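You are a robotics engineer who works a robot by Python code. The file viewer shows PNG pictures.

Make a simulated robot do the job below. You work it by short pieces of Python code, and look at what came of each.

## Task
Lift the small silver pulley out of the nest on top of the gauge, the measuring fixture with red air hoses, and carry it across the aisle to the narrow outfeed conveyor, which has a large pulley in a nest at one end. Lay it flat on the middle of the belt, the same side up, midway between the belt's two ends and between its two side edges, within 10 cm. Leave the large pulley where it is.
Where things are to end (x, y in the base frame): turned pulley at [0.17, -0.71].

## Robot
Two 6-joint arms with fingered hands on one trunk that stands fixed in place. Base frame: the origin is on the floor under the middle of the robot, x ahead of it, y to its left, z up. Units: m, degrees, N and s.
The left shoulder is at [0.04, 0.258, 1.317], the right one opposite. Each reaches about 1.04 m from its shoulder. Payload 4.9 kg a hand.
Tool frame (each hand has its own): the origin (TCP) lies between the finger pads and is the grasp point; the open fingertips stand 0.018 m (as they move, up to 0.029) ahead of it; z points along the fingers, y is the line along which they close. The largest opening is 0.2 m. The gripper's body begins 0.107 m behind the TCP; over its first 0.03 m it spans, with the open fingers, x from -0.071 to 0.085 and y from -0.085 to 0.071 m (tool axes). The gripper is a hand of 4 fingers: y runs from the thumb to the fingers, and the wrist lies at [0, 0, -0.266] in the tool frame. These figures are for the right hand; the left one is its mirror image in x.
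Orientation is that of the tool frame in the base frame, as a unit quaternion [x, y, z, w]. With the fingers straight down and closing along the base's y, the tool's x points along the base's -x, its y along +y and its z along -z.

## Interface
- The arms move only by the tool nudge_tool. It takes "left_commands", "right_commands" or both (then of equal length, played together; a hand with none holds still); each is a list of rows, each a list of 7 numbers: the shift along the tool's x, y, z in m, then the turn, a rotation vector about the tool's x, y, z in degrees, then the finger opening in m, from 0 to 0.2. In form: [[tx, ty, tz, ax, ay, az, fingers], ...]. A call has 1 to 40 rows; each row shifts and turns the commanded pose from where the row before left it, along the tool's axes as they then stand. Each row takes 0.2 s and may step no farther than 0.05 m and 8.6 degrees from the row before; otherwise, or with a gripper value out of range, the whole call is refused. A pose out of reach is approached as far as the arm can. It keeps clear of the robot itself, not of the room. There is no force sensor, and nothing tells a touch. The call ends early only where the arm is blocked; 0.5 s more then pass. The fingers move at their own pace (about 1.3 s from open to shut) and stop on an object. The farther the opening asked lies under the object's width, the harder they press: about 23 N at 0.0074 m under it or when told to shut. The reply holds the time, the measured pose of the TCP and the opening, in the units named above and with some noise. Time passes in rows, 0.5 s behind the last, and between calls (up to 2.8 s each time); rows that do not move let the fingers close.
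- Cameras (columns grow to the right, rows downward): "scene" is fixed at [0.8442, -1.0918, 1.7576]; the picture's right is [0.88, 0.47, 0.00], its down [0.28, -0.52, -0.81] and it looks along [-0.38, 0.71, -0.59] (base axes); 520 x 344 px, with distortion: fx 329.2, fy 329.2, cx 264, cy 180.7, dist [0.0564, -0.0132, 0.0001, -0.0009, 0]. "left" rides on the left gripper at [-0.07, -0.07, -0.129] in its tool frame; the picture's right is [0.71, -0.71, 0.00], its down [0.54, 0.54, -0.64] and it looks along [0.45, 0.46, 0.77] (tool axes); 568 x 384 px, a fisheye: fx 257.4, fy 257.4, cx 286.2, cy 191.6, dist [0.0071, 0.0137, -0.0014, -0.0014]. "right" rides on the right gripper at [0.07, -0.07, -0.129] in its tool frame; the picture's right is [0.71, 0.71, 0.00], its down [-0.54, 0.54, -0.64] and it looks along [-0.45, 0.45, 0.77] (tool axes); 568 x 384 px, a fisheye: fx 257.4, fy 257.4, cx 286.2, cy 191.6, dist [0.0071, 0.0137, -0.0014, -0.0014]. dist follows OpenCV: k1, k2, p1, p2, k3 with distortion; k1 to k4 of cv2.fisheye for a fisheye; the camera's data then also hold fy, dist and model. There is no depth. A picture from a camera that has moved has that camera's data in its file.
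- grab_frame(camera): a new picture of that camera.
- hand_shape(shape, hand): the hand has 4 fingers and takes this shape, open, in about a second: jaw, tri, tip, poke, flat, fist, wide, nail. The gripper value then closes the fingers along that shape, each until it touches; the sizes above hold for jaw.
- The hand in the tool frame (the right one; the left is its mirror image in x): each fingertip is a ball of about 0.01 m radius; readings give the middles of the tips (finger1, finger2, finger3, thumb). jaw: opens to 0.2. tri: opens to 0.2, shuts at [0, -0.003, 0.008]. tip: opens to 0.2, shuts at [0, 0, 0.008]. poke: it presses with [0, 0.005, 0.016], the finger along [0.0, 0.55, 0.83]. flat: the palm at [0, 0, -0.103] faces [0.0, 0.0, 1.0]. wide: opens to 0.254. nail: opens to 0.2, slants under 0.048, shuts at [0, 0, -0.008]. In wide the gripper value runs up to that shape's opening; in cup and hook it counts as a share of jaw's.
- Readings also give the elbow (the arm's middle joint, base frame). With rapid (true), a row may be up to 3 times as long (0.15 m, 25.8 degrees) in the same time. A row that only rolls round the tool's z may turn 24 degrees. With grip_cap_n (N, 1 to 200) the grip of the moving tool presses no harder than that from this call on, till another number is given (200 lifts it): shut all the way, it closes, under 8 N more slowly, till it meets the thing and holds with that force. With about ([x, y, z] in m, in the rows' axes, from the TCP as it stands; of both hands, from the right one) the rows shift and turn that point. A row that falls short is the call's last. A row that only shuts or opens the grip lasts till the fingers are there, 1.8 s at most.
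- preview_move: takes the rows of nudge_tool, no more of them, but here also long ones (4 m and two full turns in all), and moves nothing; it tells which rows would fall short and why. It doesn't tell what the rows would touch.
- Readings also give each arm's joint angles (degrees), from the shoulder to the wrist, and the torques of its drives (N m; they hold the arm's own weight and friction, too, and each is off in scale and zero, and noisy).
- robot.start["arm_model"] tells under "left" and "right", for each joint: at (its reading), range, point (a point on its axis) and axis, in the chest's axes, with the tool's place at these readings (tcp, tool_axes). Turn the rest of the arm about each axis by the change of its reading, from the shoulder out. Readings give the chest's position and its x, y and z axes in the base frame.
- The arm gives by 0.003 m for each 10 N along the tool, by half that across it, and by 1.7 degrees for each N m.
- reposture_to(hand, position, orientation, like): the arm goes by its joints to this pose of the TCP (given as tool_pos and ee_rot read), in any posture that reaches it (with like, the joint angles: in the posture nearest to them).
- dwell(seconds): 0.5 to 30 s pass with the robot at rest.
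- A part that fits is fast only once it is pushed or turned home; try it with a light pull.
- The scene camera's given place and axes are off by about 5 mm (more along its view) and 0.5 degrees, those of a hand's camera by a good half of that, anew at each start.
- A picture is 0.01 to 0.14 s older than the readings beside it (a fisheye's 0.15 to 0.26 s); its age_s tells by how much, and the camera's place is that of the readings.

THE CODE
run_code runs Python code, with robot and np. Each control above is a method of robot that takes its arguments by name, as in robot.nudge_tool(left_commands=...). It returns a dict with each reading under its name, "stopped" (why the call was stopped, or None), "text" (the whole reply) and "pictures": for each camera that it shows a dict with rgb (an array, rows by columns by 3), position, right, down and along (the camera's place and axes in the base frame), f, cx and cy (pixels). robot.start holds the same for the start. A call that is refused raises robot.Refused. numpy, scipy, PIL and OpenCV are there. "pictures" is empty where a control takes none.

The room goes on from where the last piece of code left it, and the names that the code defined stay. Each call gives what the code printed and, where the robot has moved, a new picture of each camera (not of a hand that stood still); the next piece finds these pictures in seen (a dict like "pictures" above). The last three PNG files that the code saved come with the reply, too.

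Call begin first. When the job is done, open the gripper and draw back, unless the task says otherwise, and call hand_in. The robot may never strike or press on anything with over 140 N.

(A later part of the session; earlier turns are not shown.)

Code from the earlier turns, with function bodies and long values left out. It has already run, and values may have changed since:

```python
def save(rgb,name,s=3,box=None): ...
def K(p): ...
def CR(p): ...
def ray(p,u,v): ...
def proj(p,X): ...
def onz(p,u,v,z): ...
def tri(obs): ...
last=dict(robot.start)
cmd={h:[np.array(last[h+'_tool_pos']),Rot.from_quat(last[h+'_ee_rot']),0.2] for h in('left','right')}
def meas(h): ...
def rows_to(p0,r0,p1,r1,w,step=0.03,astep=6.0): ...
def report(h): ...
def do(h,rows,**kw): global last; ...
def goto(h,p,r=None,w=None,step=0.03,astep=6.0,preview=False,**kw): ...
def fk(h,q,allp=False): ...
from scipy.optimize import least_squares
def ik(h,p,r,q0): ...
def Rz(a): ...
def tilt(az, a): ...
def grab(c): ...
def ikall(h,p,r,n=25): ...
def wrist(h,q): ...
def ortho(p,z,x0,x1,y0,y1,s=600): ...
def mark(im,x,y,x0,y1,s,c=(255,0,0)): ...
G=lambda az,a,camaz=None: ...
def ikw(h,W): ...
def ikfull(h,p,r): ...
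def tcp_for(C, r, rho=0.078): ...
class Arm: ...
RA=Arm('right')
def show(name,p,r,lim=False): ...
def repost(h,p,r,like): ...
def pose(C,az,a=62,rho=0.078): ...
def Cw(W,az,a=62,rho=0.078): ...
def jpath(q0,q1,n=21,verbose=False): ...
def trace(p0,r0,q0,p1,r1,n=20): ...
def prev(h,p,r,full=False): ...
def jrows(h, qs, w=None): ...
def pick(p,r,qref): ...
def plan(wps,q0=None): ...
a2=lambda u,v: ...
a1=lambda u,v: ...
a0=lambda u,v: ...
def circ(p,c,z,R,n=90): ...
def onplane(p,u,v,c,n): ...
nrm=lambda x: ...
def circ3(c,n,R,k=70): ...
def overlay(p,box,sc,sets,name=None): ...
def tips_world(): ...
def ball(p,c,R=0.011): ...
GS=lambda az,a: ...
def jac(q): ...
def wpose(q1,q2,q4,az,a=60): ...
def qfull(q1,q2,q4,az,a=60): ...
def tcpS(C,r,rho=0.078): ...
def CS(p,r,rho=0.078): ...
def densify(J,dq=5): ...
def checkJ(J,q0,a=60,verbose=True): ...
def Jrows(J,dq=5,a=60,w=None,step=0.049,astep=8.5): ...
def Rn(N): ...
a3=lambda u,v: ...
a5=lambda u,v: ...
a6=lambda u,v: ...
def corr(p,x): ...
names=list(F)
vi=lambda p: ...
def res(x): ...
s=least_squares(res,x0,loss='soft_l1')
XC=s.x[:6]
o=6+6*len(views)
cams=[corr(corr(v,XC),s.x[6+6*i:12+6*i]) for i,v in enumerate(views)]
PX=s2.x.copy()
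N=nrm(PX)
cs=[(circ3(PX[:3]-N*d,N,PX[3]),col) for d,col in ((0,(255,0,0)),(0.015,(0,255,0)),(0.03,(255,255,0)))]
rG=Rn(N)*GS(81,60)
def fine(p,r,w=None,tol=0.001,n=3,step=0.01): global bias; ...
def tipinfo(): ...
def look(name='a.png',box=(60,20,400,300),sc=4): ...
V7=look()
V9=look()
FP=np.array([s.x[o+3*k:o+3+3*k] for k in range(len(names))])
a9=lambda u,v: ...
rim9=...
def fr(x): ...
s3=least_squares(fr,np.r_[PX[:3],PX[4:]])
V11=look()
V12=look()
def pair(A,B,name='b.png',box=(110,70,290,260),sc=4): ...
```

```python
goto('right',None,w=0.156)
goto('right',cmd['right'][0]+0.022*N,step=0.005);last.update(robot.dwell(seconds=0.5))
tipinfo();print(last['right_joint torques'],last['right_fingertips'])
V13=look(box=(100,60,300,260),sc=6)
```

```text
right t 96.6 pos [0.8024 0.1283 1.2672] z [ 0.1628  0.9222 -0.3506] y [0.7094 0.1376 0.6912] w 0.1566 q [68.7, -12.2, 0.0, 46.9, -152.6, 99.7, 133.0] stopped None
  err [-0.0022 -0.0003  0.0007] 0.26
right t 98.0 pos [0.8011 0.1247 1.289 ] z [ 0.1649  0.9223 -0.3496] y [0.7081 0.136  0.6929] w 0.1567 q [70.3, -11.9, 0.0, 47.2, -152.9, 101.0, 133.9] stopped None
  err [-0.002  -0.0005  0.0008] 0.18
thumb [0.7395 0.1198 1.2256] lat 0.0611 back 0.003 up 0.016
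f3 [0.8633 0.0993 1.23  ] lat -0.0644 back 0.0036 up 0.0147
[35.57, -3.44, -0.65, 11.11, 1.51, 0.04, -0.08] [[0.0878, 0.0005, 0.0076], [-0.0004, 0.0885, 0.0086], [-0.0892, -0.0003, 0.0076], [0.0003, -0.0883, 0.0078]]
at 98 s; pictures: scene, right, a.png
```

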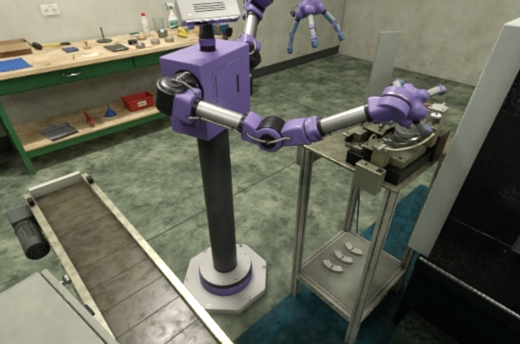

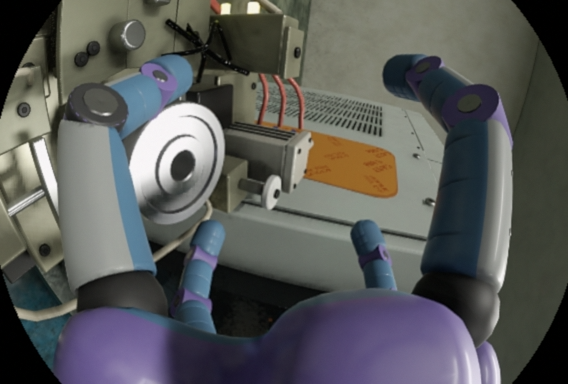

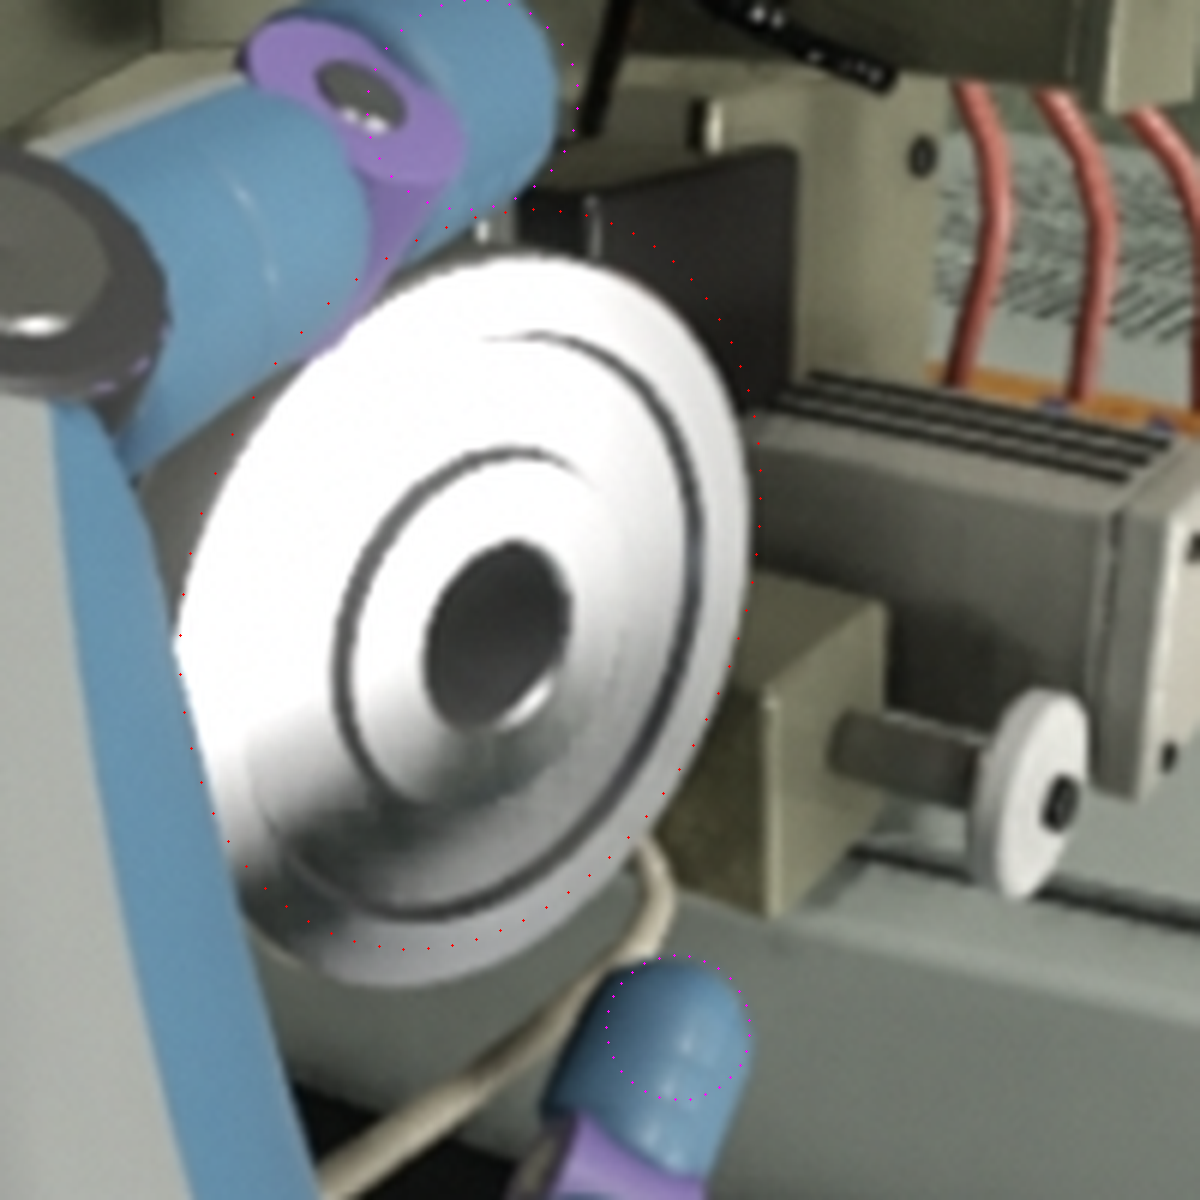

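```python
a13=lambda u,v:(V13,100+u/6-0.42,60+v/6-0.42)
rim13=[a13(545,254),a13(752,520),a13(400,988),a13(178,650),a13(230,470),a13(400,295),a13(690,335),a13(715,740),a13(580,915),a13(270,940),a13(198,780)]
a12=lambda u,v:(V12,60+u/4-0.38,20+v/4-0.38)
rim12=[a12(610,351),a12(745,530),a12(480,877),a12(351,680),a12(385,500),a12(705,400),a12(705,690),a12(385,830)]
def fitp(rm,x0):
    def fr(x): return [np.linalg.norm(onplane(p,u,v,x[:3],nrm(np.r_[x[:3],0,x[3:]]))-x[:3])-0.0452 for p,u,v in rm]
    s3=least_squares(fr,np.r_[x0[:3],x0[4:]]);print(s3.x,s3.fun.round(4),s3.x[:3]-x0[:3]);return np.r_[s3.x[:3],0.0452,s3.x[3:]]
P13=fitp(rim13,PX);P12=fitp(rim12,PX)
a7=lambda u,v:(V7,60+u/4-0.38,20+v/4-0.38)
P7=fitp([a7(510,317),a7(652,490),a7(420,812),a7(266,545),a7(330,420),a7(610,365),a7(615,650),a7(530,772),a7(340,785)],PX)
# the lead: rays from two views
for uv in [(1012,620),(1000,780),(960,920),(900,1030)]:
    c=cams[1];u,v=a1(*uv)[1:];best=[]
    curve=[a5(*x)[1:] for x in [(765,880),(785,930),(740,985),(640,1045),(540,1090),(430,1122),(360,1110),(300,1040)]]
    cv=np.concatenate([np.linspace(a,b,20) for a,b in zip(curve[:-1],curve[1:])])
    R_=[tri([(c,u,v),(cams[4],*k)]) for k in cv];b=min(R_,key=lambda t:t[1][0]+10*(t[0][2]<1.16)+10*(t[0][2]>1.23));print(b)
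```

```text
[ 0.8064  0.113   1.2123 -0.0979 -0.1501] [ 0.0003 -0.0003  0.0002  0.0003  0.0003 -0.0003 -0.0001  0.0007 -0.0008  0.0008 -0.0011] [ 0.005  -0.0024 -0.0008]
[ 0.8037  0.1102  1.2142 -0.0538 -0.1632] [-0.0004  0.0006  0.0002 -0.0014  0.0012 -0.0003 -0.0005  0.0004] [ 0.0023 -0.0052  0.0011]
[ 0.8005  0.1156  1.2121 -0.0591 -0.1345] [-0.0003  0.0003 -0.0001  0.0008 -0.0005  0.0003 -0.0009  0.001  -0.0006] [-0.0009  0.0003 -0.001 ]
(array([0.8865, 0.1149, 1.2019]), [0.0001, 0.0001])
(array([0.8745, 0.073 , 1.1943]), [0.0002, 0.0002])
(array([0.859 , 0.0399, 1.1872]), [0.0001, 0.0001])
(array([0.8382, 0.013 , 1.1891]), [0.0, 0.0])
at 98 s; pictures: none, as the robot has not moved
```

```python
camT=dict(V13);camT['position']=np.array([0.07,-0.07,-0.129]);Rm=np.array([[.7071,.7071,0],[-.541,.541,-.644],[-.455,.455,.765]]);camT['right'],camT['down'],camT['along']=Rm
camT=corr(camT,XC)
for nm,uv,xx in (('w157 DIP',(160,75),0.012),('w157 PIP',(99,101),0.014),('grip DIP',(60+487/4,20+287/4),0.012),('grip PIP',(60+212/4,20+337/4),0.014)):
    print(nm,onplane(camT,*uv,np.array([xx,0,0]),np.array([1.,0,0])))
save(np.hstack([np.asarray(x['rgb'])[50:130,130:230] for x in (V9,V11)]),'a.png',7)
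save(np.asarray(seen['scene']['rgb'])[75:165,350:460],'b.png',10)
```

```text
w157 DIP [ 0.012  -0.0908 -0.0232]
w157 PIP [ 0.014  -0.095  -0.0647]
grip DIP [ 0.012  -0.0781 -0.0232]
grip PIP [ 0.014  -0.0911 -0.0618]
at 98 s; pictures: a.png, b.png
```

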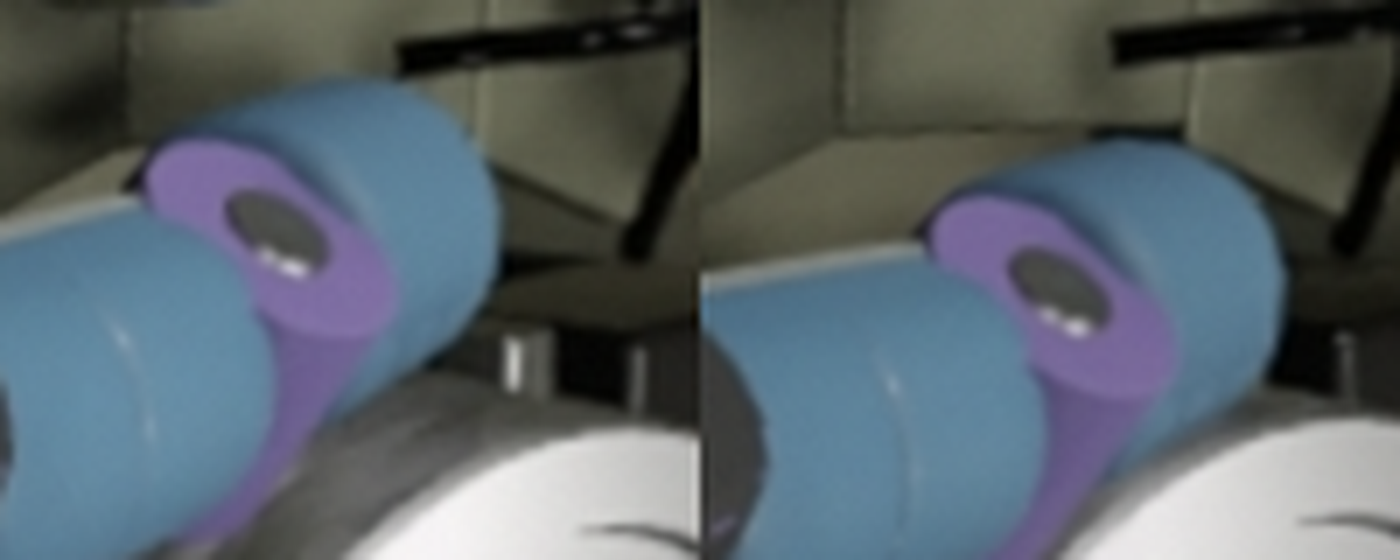

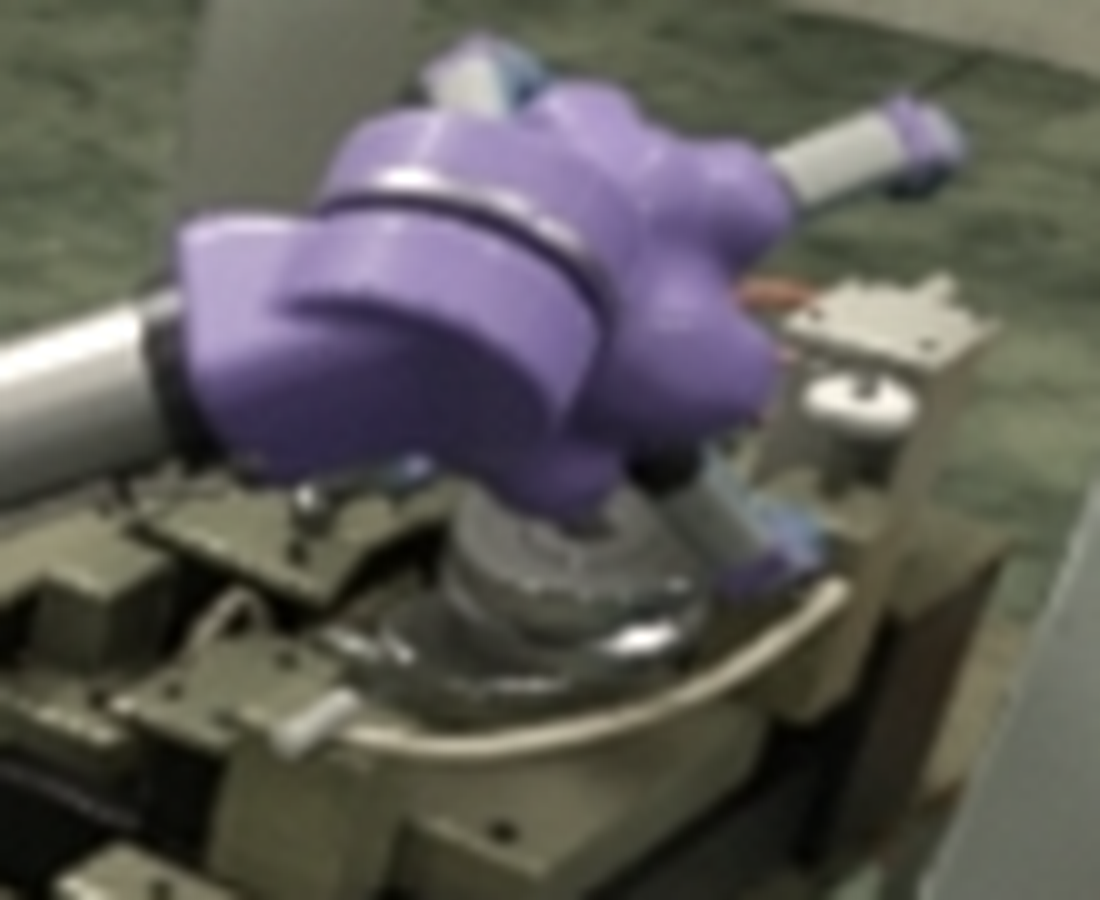

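```python
PX=np.array([0.8055,0.1125,1.2128,0.0452,-0.075,-0.155]);N=nrm(PX)
cs=[(circ3(PX[:3],N,PX[3]),(255,0,0))]
dens=lambda A,n=15:np.concatenate([np.linspace(a,b,n) for a,b in zip(np.array(A)[:-1],np.array(A)[1:])])
lead=dens([[.877,.138,1.195],[.8865,.1149,1.2019],[.8745,.073,1.1943],[.859,.04,1.1872],[.8382,.013,1.1891],[.80,-.012,1.188],[.75,-.025,1.188]])
edge=dens([[.7275,.07,1.1863],[.731,.10,1.1863],[.737,.129,1.1863],[.749,.155,1.1863]])
plate=np.concatenate([edge+[-d,0.3*d,0] for d in np.arange(0,0.04,0.003)])
other=np.array([[.7111,.1174,1.2029],[.718,.115,1.203],[.7114,.0886,1.19],[.738,-.047,1.193],[.75,-.01,1.198],[.8525,.152,1.219],[.87,.146,1.219],[.87,.146,1.20]])
def fing(rho):
    A=[(rho,0.008,0.011),(rho+0.004,-0.023,0.0125),(0.091+(rho-0.073)*0.27,-0.063,0.015),(0.055,-0.125,0.018)]
    return dens(A,10)
def clear(p,r,rho):
    f=fing(rho);out=[]
    for ax in ([0,-1,0],[-1,0,0]):
        X=p+r.apply(np.outer(f[:,0],ax)+np.outer(f[:,1],[0,0,1]))
        for O,ro in ((lead,0.003),(plate,0),(other,0)):
            out.append(round(float((np.linalg.norm(X[:,None]-O[None],axis=2)-f[:,2:3]-ro).min()),4))
    return dict(plate=out[1],oth=min(out[2],out[5]),lead=out[3])
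print('at the touch',clear(np.array([0.8025,0.1296,1.26]),rG,0.085),clear(np.array([0.8025,0.1319,1.2671]),rG,0.088))
for rel in (60,55,50,45):
    for az in (72,78,84):
        r=Rn(N)*GS(az,rel);p=tcpS(PX[:3]-0.015*N,r,0.074)
        q=[x for x in RA.ik(p,r,False) if x[5]>0 and x[1]<90][0]
        print(rel,az,clear(p,r,0.074),clear(p,r,0.080),q.round(0))
```

```text
at the touch {'plate': 0.003, 'oth': 0.0103, 'lead': 0.0064} {'plate': 0.0067, 'oth': 0.0083, 'lead': 0.0073}
60 72 {'plate': 0.0077, 'oth': 0.0135, 'lead': 0.0066} {'plate': 0.0037, 'oth': 0.0106, 'lead': 0.0047} [ -57. -166.    0.   58.   71.   68.   96.]
60 78 {'plate': 0.0076, 'oth': 0.0184, 'lead': 0.0072} {'plate': 0.0043, 'oth': 0.015, 'lead': 0.0029} [ -61. -167.    0.   51.   63.   74.   96.]
60 84 {'plate': 0.0095, 'oth': 0.0231, 'lead': 0.0059} {'plate': 0.0048, 'oth': 0.0197, 'lead': 0.0016} [ -66. -169.    0.   41.   55.   81.   97.]
55 72 {'plate': 0.0092, 'oth': 0.0163, 'lead': 0.0104} {'plate': 0.0038, 'oth': 0.0125, 'lead': 0.0055} [ -57. -165.    0.   56.   65.   66.  104.]
55 78 {'plate': 0.0095, 'oth': 0.02, 'lead': 0.0096} {'plate': 0.0046, 'oth': 0.0164, 'lead': 0.0042} [ -61. -166.    0.   48.   58.   73.  103.]
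55 84 {'plate': 0.0099, 'oth': 0.0228, 'lead': 0.0088} {'plate': 0.0049, 'oth': 0.0199, 'lead': 0.0031} [ -66. -168.    0.   38.   50.   80.  102.]
50 72 {'plate': 0.0092, 'oth': 0.0167, 'lead': 0.0105} {'plate': 0.0039, 'oth': 0.0126, 'lead': 0.0058} [ -57. -164.    0.   52.   58.   65.  112.]
50 78 {'plate': 0.0095, 'oth': 0.0199, 'lead': 0.0099} {'plate': 0.0047, 'oth': 0.0161, 'lead': 0.0047} [ -61. -165.    0.   45.   51.   72.  109.]
50 84 {'plate': 0.0099, 'oth': 0.0226, 'lead': 0.0096} {'plate': 0.005, 'oth': 0.0195, 'lead': 0.0039} [ -66. -167.    0.   35.   44.   80.  108.]
45 72 {'plate': 0.0092, 'oth': 0.0173, 'lead': 0.0105} {'plate': 0.0041, 'oth': 0.0129, 'lead': 0.0059} [ -58. -163.    0.   47.   49.   65.  119.]
45 78 {'plate': 0.0095, 'oth': 0.02, 'lead': 0.0102} {'plate': 0.0048, 'oth': 0.0159, 'lead': 0.005} [ -62. -164.    0.   40.   44.   72.  116.]
45 84 {'plate': 0.0099, 'oth': 0.0224, 'lead': 0.0101} {'plate': 0.0051, 'oth': 0.0191, 'lead': 0.0045} [ -67. -165.    0.   30.   37.   80.  114.]
at 98 s; pictures: none, as the robot has not moved
```

```python
rG=Rn(N)*GS(78,53);lat=rG.apply([1,-1,0])/2**.5;bk=np.cross(N,lat)
plan([(tcpS(PX[:3]+0.014*N,rG,0.086),rG),(tcpS(PX[:3]-0.02*N,rG,0.086),rG)])
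fine(tcpS(PX[:3]+0.014*N+0.003*bk,rG,0.086),rG,0.152,n=2)
tipinfo();print(last['right_joint torques'],last['right_fingertips'])
goto('right',cmd['right'][0]-0.026*N,step=0.004);last.update(robot.dwell(seconds=0.5))
tipinfo();print(last['right_joint torques'],last['right_fingertips'])
V14=look()
```

```text
[0.8066 0.1314 1.2842] [  73.  -14.    0.   46. -162.  102.  138.] margin 1.9 maxstep 1.0 elbow [ 0.3959 -0.1692  1.241 ]
[0.8091 0.1366 1.2507] [  70.  -14.    0.   46. -162.  100.  136.] margin 2.0 maxstep 0.1 elbow [ 0.3913 -0.1664  1.2248]
right t 99.3 pos [0.8066 0.1284 1.2855] z [ 0.2018  0.8638 -0.4617] y [0.7366 0.1768 0.6528] w 0.1502 q [72.7, -13.5, 0.0, 46.3, -162.2, 102.8, 137.4] stopped None
  err [-0.0019 -0.0001  0.0013] 0.25
right t 100.2 pos [0.8055 0.1271 1.2824] z [ 0.2018  0.8638 -0.4617] y [0.7366 0.1768 0.6528] w 0.1494 q [72.6, -13.5, 0.0, 46.4, -162.2, 102.8, 137.3] stopped None
  err [-0.0026 -0.0015 -0.0004] 0.25
final err [-0.0005 -0.0013 -0.0012] bias [ 0.0021  0.0001 -0.0009]
thumb [0.7442 0.1188 1.2217] lat 0.0608 back 0.0048 up 0.0124
f3 [0.8613 0.094  1.2272] lat -0.059 back 0.0042 up 0.0129
[35.14, -3.5, -0.27, 10.83, 1.33, -0.02, -0.04] [[0.0864, 0.0003, 0.0082], [-0.0002, 0.0845, 0.0081], [-0.0849, -0.0008, 0.0081], [-0.0009, -0.0863, 0.0084]]
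right t 102.6 pos [0.8073 0.1309 1.2586] z [ 0.2032  0.861  -0.4662] y [0.7356 0.18   0.653 ] w 0.149 q [70.5, -13.9, 0.0, 46.6, -162.2, 101.2, 136.6] stopped None
  err [-0.0028 -0.0016  0.0014] 0.32
thumb [0.747  0.123  1.1992] lat 0.0599 back 0.0039 up -0.0107
f3 [0.8632 0.0973 1.205 ] lat -0.0592 back 0.0043 up -0.0096
[32.06, -3.59, -0.47, 9.71, 0.81, -0.03, -0.09] [[0.0864, 0.0003, 0.0082], [-0.0004, 0.0859, 0.0079], [-0.0844, -0.0001, 0.0074], [-0.0004, -0.0846, 0.0082]]
at 103 s; pictures: scene, right, a.png
```

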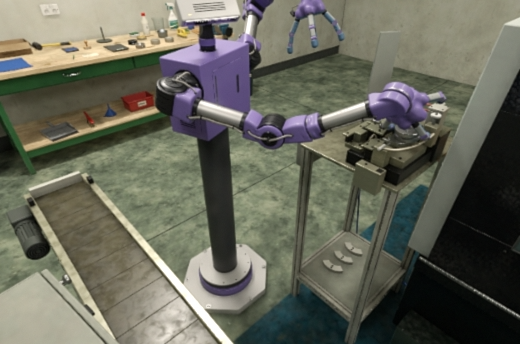

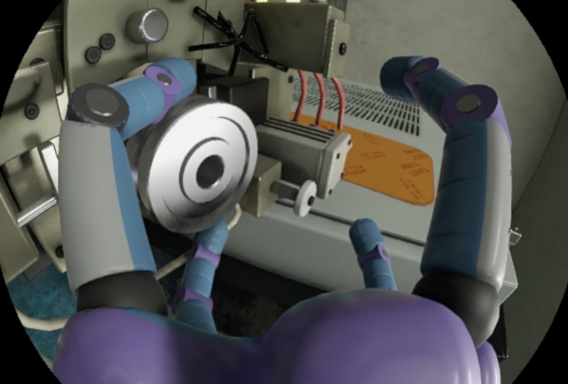

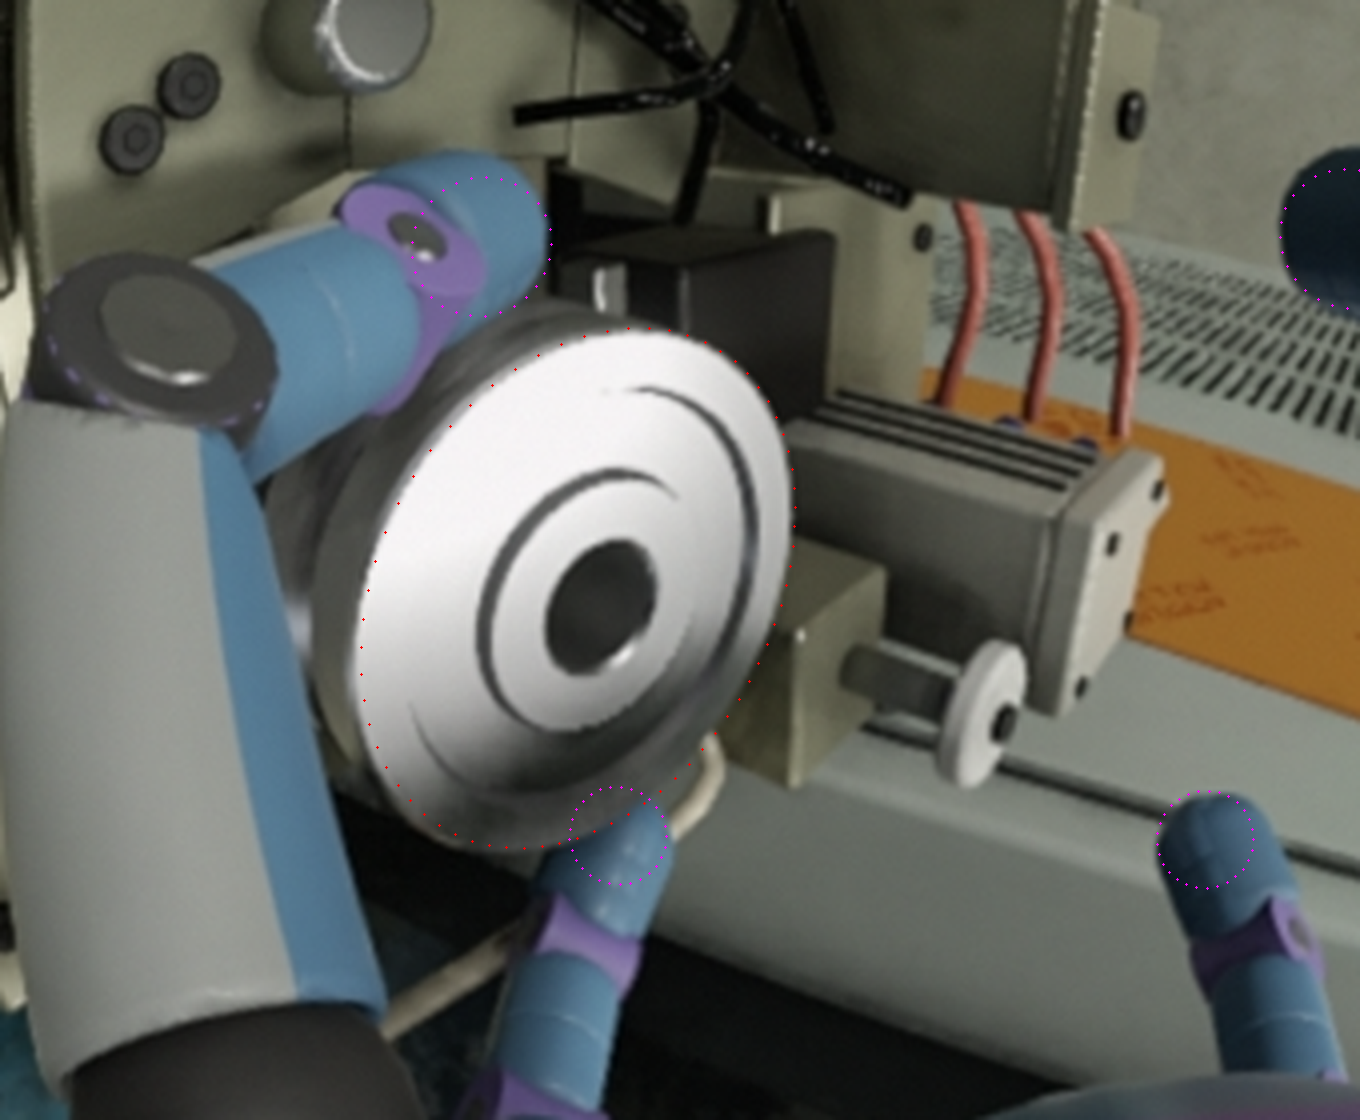

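```python
def st(tag=''):
    last.update(robot.dwell(seconds=0.5));print(tag,last['right_width'],last['right_joint torques'],last['right_fingertips']);tipinfo()
goto('right',cmd['right'][0]-0.003*N,step=0.004);st('lowered')
goto('right',None,w=0.0,grip_cap_n=4);st('soft')
V15=look('a.png')
```

```text
right t 103.8 pos [0.8063 0.1318 1.2583] z [ 0.2096  0.8583 -0.4684] y [0.7303 0.1811 0.6587] w 0.1508 q [70.3, -14.0, 0.0, 47.1, -162.6, 101.2, 136.4] stopped None
  err [-0.004  -0.0012  0.0041] 0.69
lowered 0.1512 [29.84, -2.92, -0.52, 7.52, 0.07, -0.2, 0.18] [[0.0864, 0.0003, 0.0082], [-0.0004, 0.0859, 0.0079], [-0.0839, 0.0002, 0.0076], [0.0003, -0.0848, 0.008]]
thumb [0.7459 0.1238 1.1991] lat 0.0611 back 0.0034 up -0.0108
f3 [0.8626 0.0983 1.2059] lat -0.0585 back 0.0033 up -0.0089
right t 109.8 pos [0.8071 0.1319 1.2535] z [ 0.2014  0.8627 -0.4639] y [0.735  0.1799 0.6537] w 0.0887 q [70.3, -13.9, 0.0, 46.3, -161.7, 100.9, 136.3] stopped None
  err [-0.0032 -0.0011 -0.0007] 0.29
soft 0.0866 [37.56, -4.48, -0.34, 12.18, 1.9, -0.11, -0.12] [[0.0046, -0.003, 0.0085], [-0.0039, 0.0087, 0.0085], [-0.0691, 0.0019, 0.0084], [-0.0003, -0.0773, 0.0081]]
thumb [0.7532 0.1253 1.1989] lat 0.0543 back 0.0005 up -0.0118
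f3 [0.8561 0.1073 1.2091] lat -0.0503 back -0.0045 up -0.0066
at 110 s; pictures: scene, right, a.png
```

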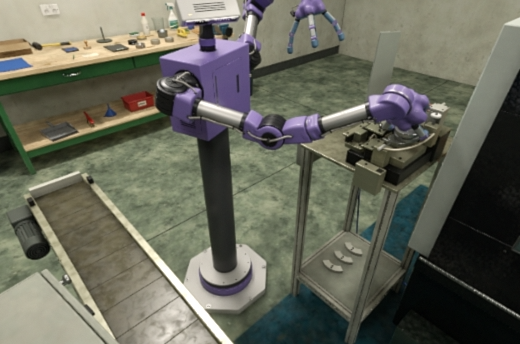

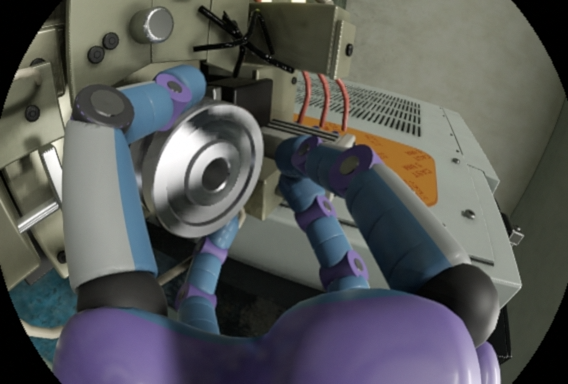

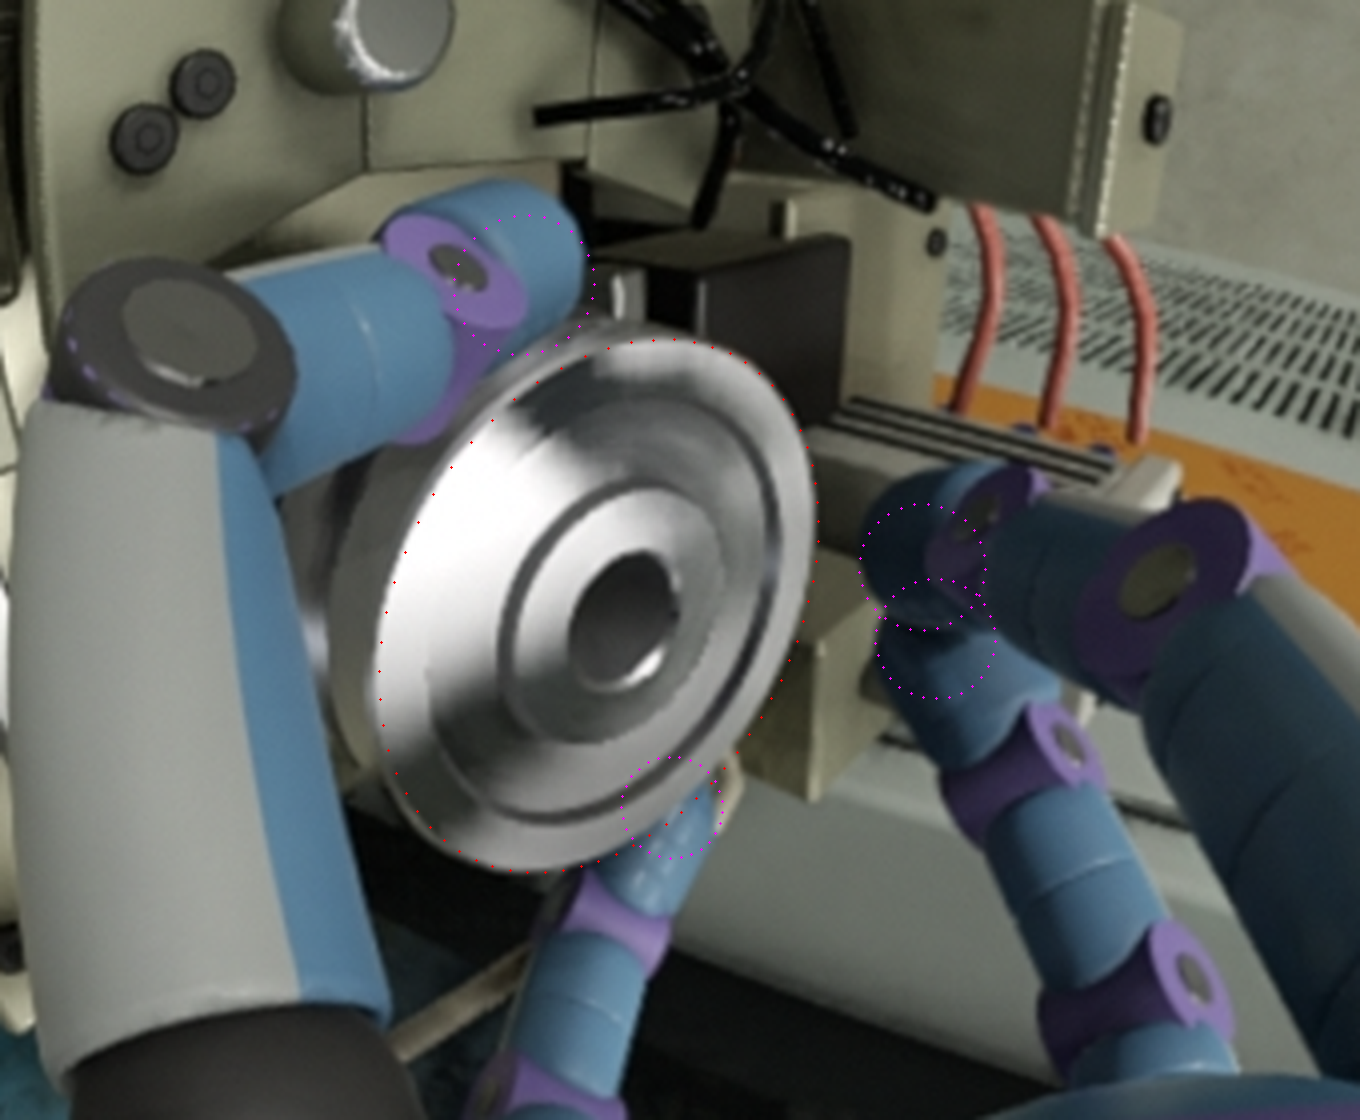

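```python
goto('right',cmd['right'][0]-0.004*N,step=0.004);st('sunk')
goto('right',None,w=0.0,grip_cap_n=200);st('full');st('full2')
V16=look('a.png')
```

```text
right t 111.1 pos [0.8079 0.1339 1.2519] z [ 0.1975  0.8636 -0.4638] y [0.7392 0.1796 0.6491] w 0.0861 q [70.3, -13.8, 0.0, 46.0, -161.7, 100.8, 136.3] stopped None
  err [-0.0027  0.0003  0.0016] 0.55
sunk 0.0859 [33.5, -4.32, -0.39, 10.1, 0.83, -0.49, -0.21] [[0.0046, -0.003, 0.0085], [-0.0039, 0.0087, 0.0085], [-0.0691, 0.0019, 0.0084], [-0.0003, -0.0773, 0.0081]]
thumb [0.7525 0.127  1.1978] lat 0.0554 back -0.0009 up -0.0131
f3 [0.8553 0.1087 1.2076] lat -0.0493 back -0.0055 up -0.0082
right t 113.0 pos [0.8083 0.1325 1.2505] z [ 0.2042  0.8624 -0.4631] y [0.7375 0.1756 0.6521] w 0.0684 q [69.9, -13.8, 0.0, 46.4, -161.6, 100.7, 136.3] stopped None
  err [-0.0023 -0.0011  0.0002] 0.25
full 0.0684 [39.59, -4.73, -0.35, 13.16, 2.22, -0.14, -0.17] [[-0.0342, 0.0004, -0.0166], [0.0007, -0.0206, -0.0104], [-0.0507, 0.0151, 0.0059], [-0.0004, -0.0668, 0.0064]]
thumb [0.7605 0.1266 1.2042] lat 0.0473 back -0.0031 up -0.0073
f3 [0.8532 0.1167 1.2275] lat -0.0463 back -0.0161 up 0.0103
full2 0.0684 [39.43, -5.52, -0.09, 12.86, 2.14, -0.24, -0.12] [[-0.0342, 0.0004, -0.0166], [0.0007, -0.0206, -0.0104], [-0.0507, 0.0151, 0.0059], [-0.0004, -0.0668, 0.0064]]
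thumb [0.7612 0.1242 1.2032] lat 0.0461 back -0.0008 up -0.008
f3 [0.854  0.1147 1.2265] lat -0.0475 back -0.0142 up 0.0096
at 114 s; pictures: scene, right, a.png
```

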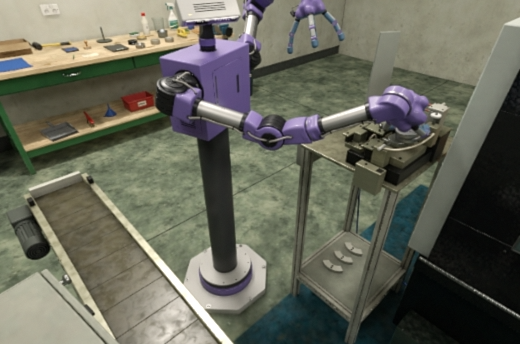

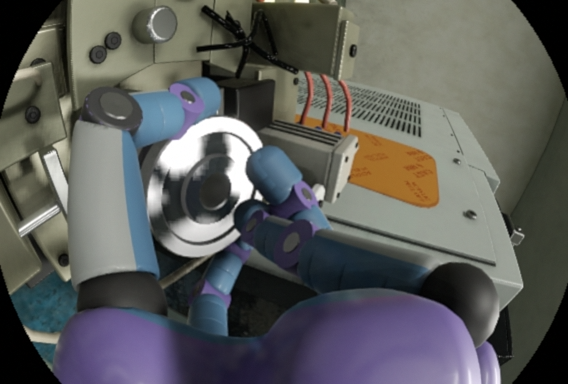

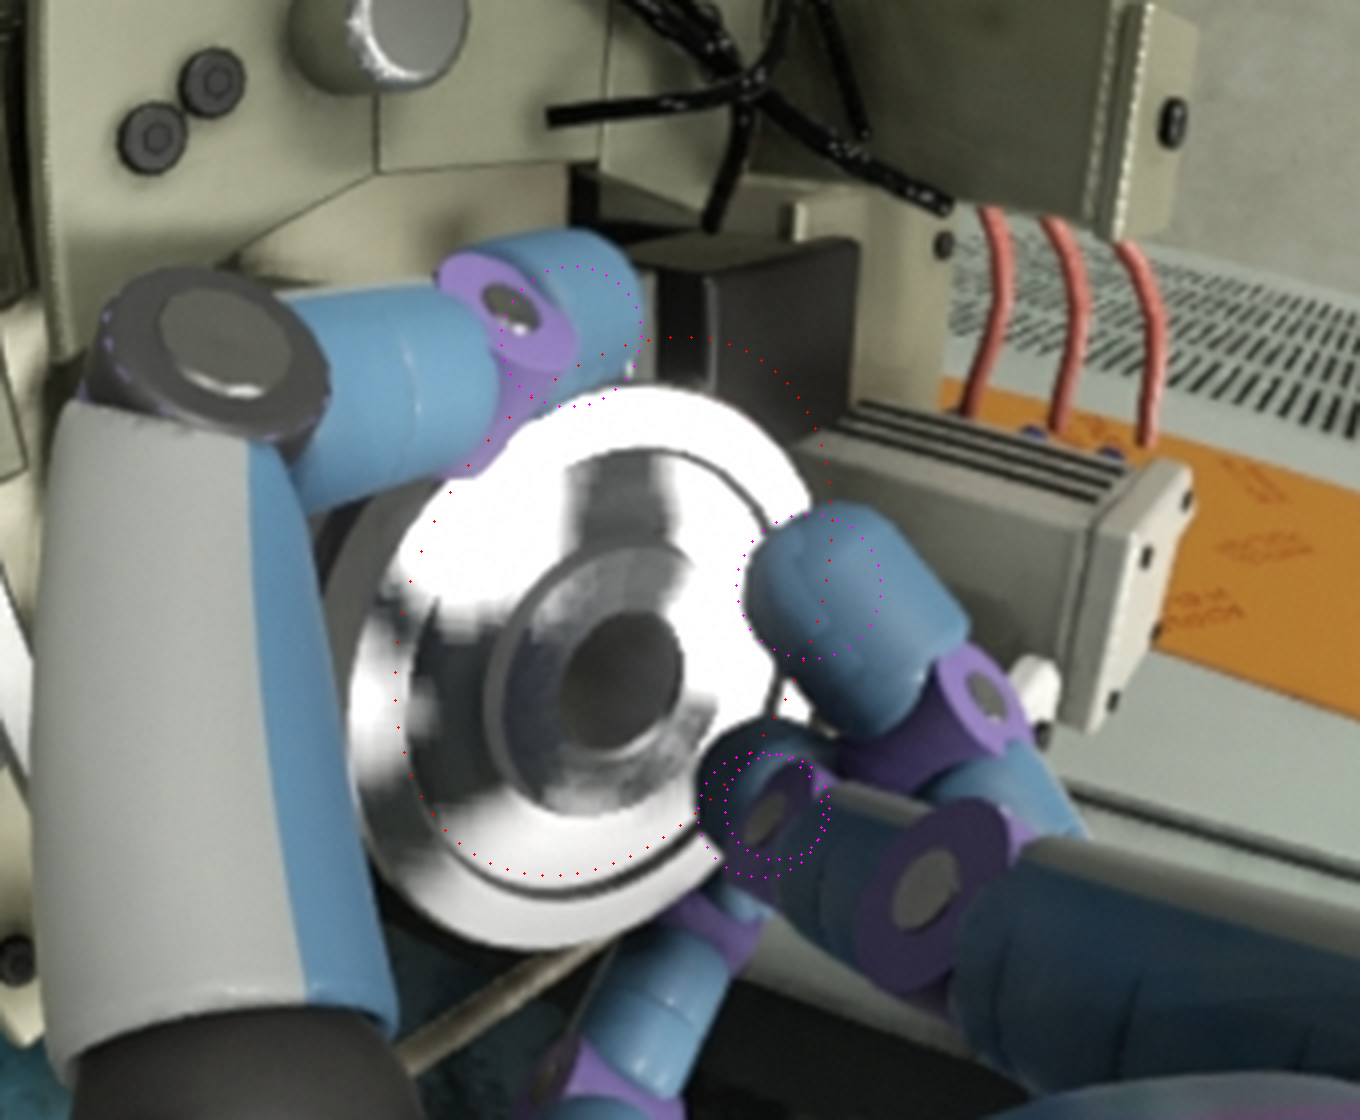

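```python
a16=lambda u,v:(V16,60+u/4-0.38,20+v/4-0.38)
rim16=[a16(650,385),a16(740,412),a16(808,495),a16(720,862),a16(640,922),a16(530,950),a16(420,905),a16(365,825),a16(349,720),a16(365,630),a16(405,535),a16(540,420)]
P16=fitp(rim16,PX);N16=nrm(P16);print('N',N16,'tilt',np.degrees(np.arccos(N16[2])),np.degrees(np.arctan2(N16[1],N16[0])))
for nm,t in zip(('f1','f2','f3','thumb'),tips_world()):
    d=t-P16[:3];h=d@N16;rad=d-h*N16;print(nm,'h',round(h,4),'rad',round(np.linalg.norm(rad),4),'az',round(np.degrees(np.arctan2(rad[1],rad[0]))))
save(np.asarray(seen['scene']['rgb'])[75:165,350:460],'b.png',10)
L2=grab('left');save(np.asarray(L2['rgb'])[170:280,200:340],'c.png',9)
```

```text
[ 0.8067  0.101   1.2167 -0.1834 -0.1764] [ 0.0004  0.0002 -0.0002  0.0001 -0.0001  0.0001 -0.0002  0.      0.     -0.0001  0.0004 -0.0007] [ 0.0012 -0.0115  0.0039]
N [-0.1777 -0.171   0.9691] tilt 14.27556509623672 -136.10596631180533
f1 h 0.0162 rad 0.0248 az 5
f2 h 0.024 rad 0.0243 az 117
f3 h -0.0013 rad 0.0502 az 16
thumb h -0.009 rad 0.052 az 155
at 114 s; pictures: b.png, c.png
```

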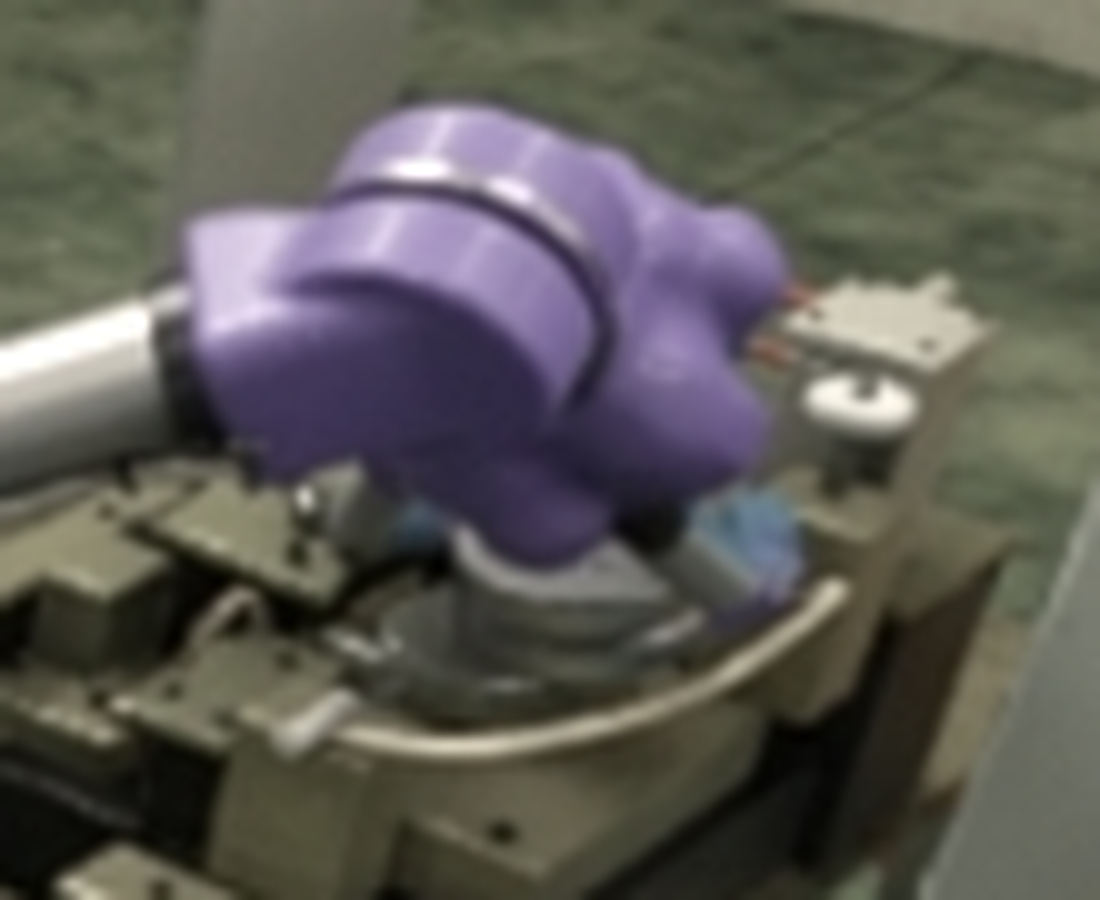

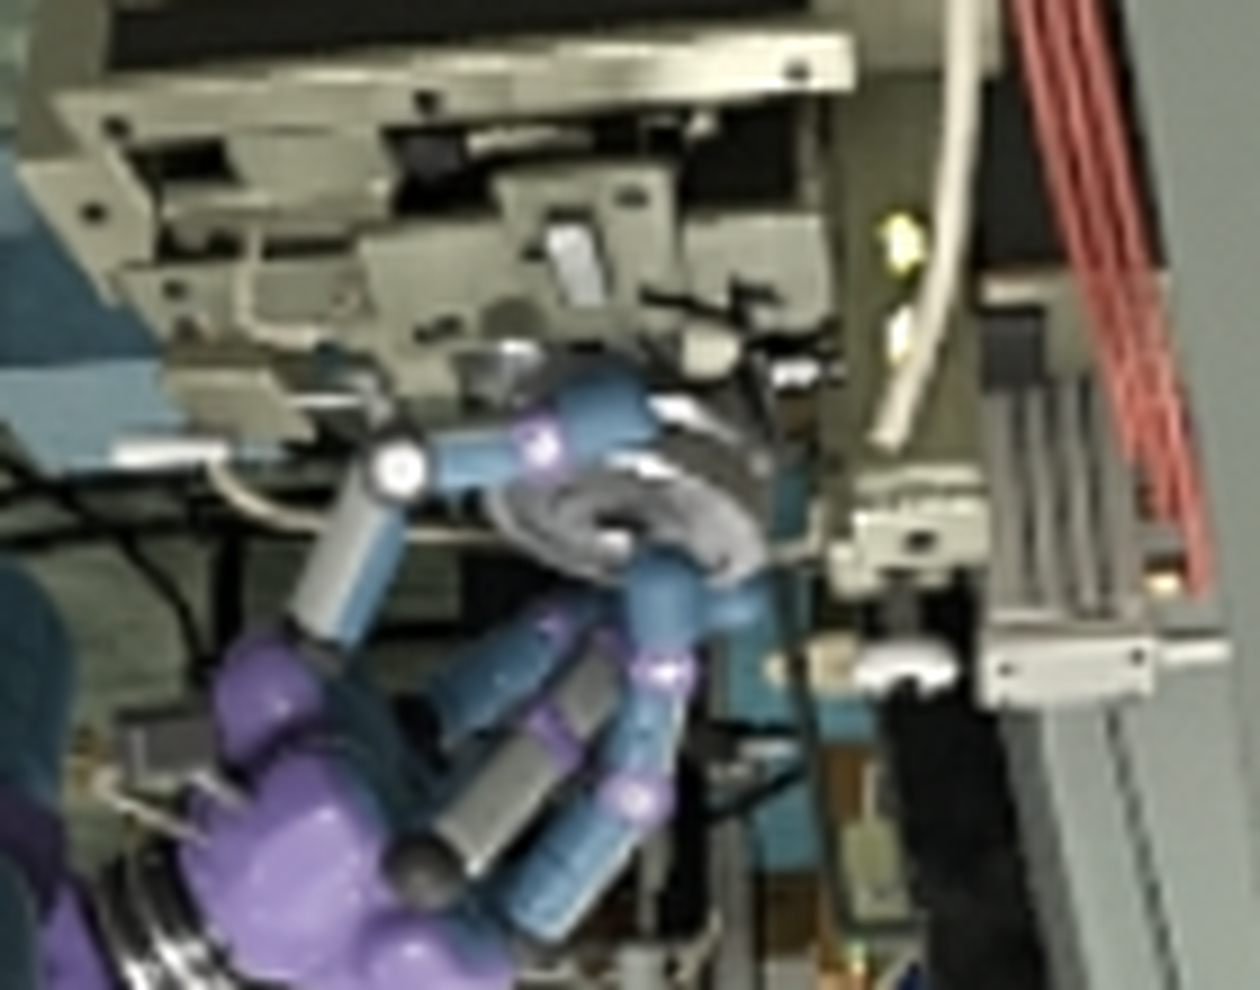

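```python
for cap in (12,6,2):
    goto('right',None,w=0.0,grip_cap_n=cap);st('cap%d'%cap)
V17=look('a.png')
```

```text
right t 114.7 pos [0.809  0.131  1.2501] z [ 0.1997  0.8637 -0.4627] y [0.7379 0.1782 0.651 ] w 0.0705 q [70.0, -13.9, 0.0, 46.3, -161.5, 100.6, 136.2] stopped None
  err [-0.0016 -0.0026 -0.0002] 0.4
cap12 0.0725 [37.38, -3.79, -0.41, 11.85, 1.65, 0.2, -0.18] [[-0.0233, -0.0009, -0.006], [0.0023, -0.0084, -0.0001], [-0.0576, 0.01, 0.0072], [-0.0003, -0.0695, 0.008]]
thumb [0.759  0.127  1.2023] lat 0.0489 back -0.0029 up -0.0091
f3 [0.8544 0.1135 1.2203] lat -0.0478 back -0.012 up 0.0036
right t 115.9 pos [0.8083 0.1325 1.252 ] z [ 0.1986  0.8652 -0.4604] y [0.7356 0.1789 0.6534] w 0.0749 q [70.2, -13.8, 0.0, 46.1, -161.6, 100.7, 136.1] stopped None
  err [-0.0023 -0.0011  0.0017] 0.43
cap6 0.0747 [33.97, -3.31, -0.45, 9.78, 0.88, 0.32, -0.16] [[-0.0162, -0.0004, -0.0006], [0.0047, -0.0012, 0.0043], [-0.0617, 0.0072, 0.0074], [0.0006, -0.0696, 0.008]]
thumb [0.7582 0.1274 1.2032] lat 0.0497 back -0.0032 up -0.0082
f3 [0.8549 0.1114 1.2162] lat -0.0486 back -0.0095 up -0.0001
right t 117.1 pos [0.8084 0.1324 1.2517] z [ 0.1996  0.8643 -0.4616] y [0.7345 0.1799 0.6544] w 0.0781 q [70.2, -13.9, 0.0, 46.2, -161.6, 100.7, 136.1] stopped None
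  err [-0.0022 -0.0012  0.0014] 0.37
cap2 0.0787 [33.47, -3.8, -0.46, 10.41, 1.22, 0.47, -0.02] [[-0.0117, -0.0005, 0.002], [0.0043, 0.0056, 0.0074], [-0.0637, 0.0041, 0.0075], [0.0005, -0.0737, 0.0083]]
thumb [0.7558 0.1262 1.1988] lat 0.052 back -0.0009 up -0.0122
f3 [0.8544 0.1094 1.2117] lat -0.0484 back -0.0067 up -0.0043
at 118 s; pictures: scene, right, a.png
```

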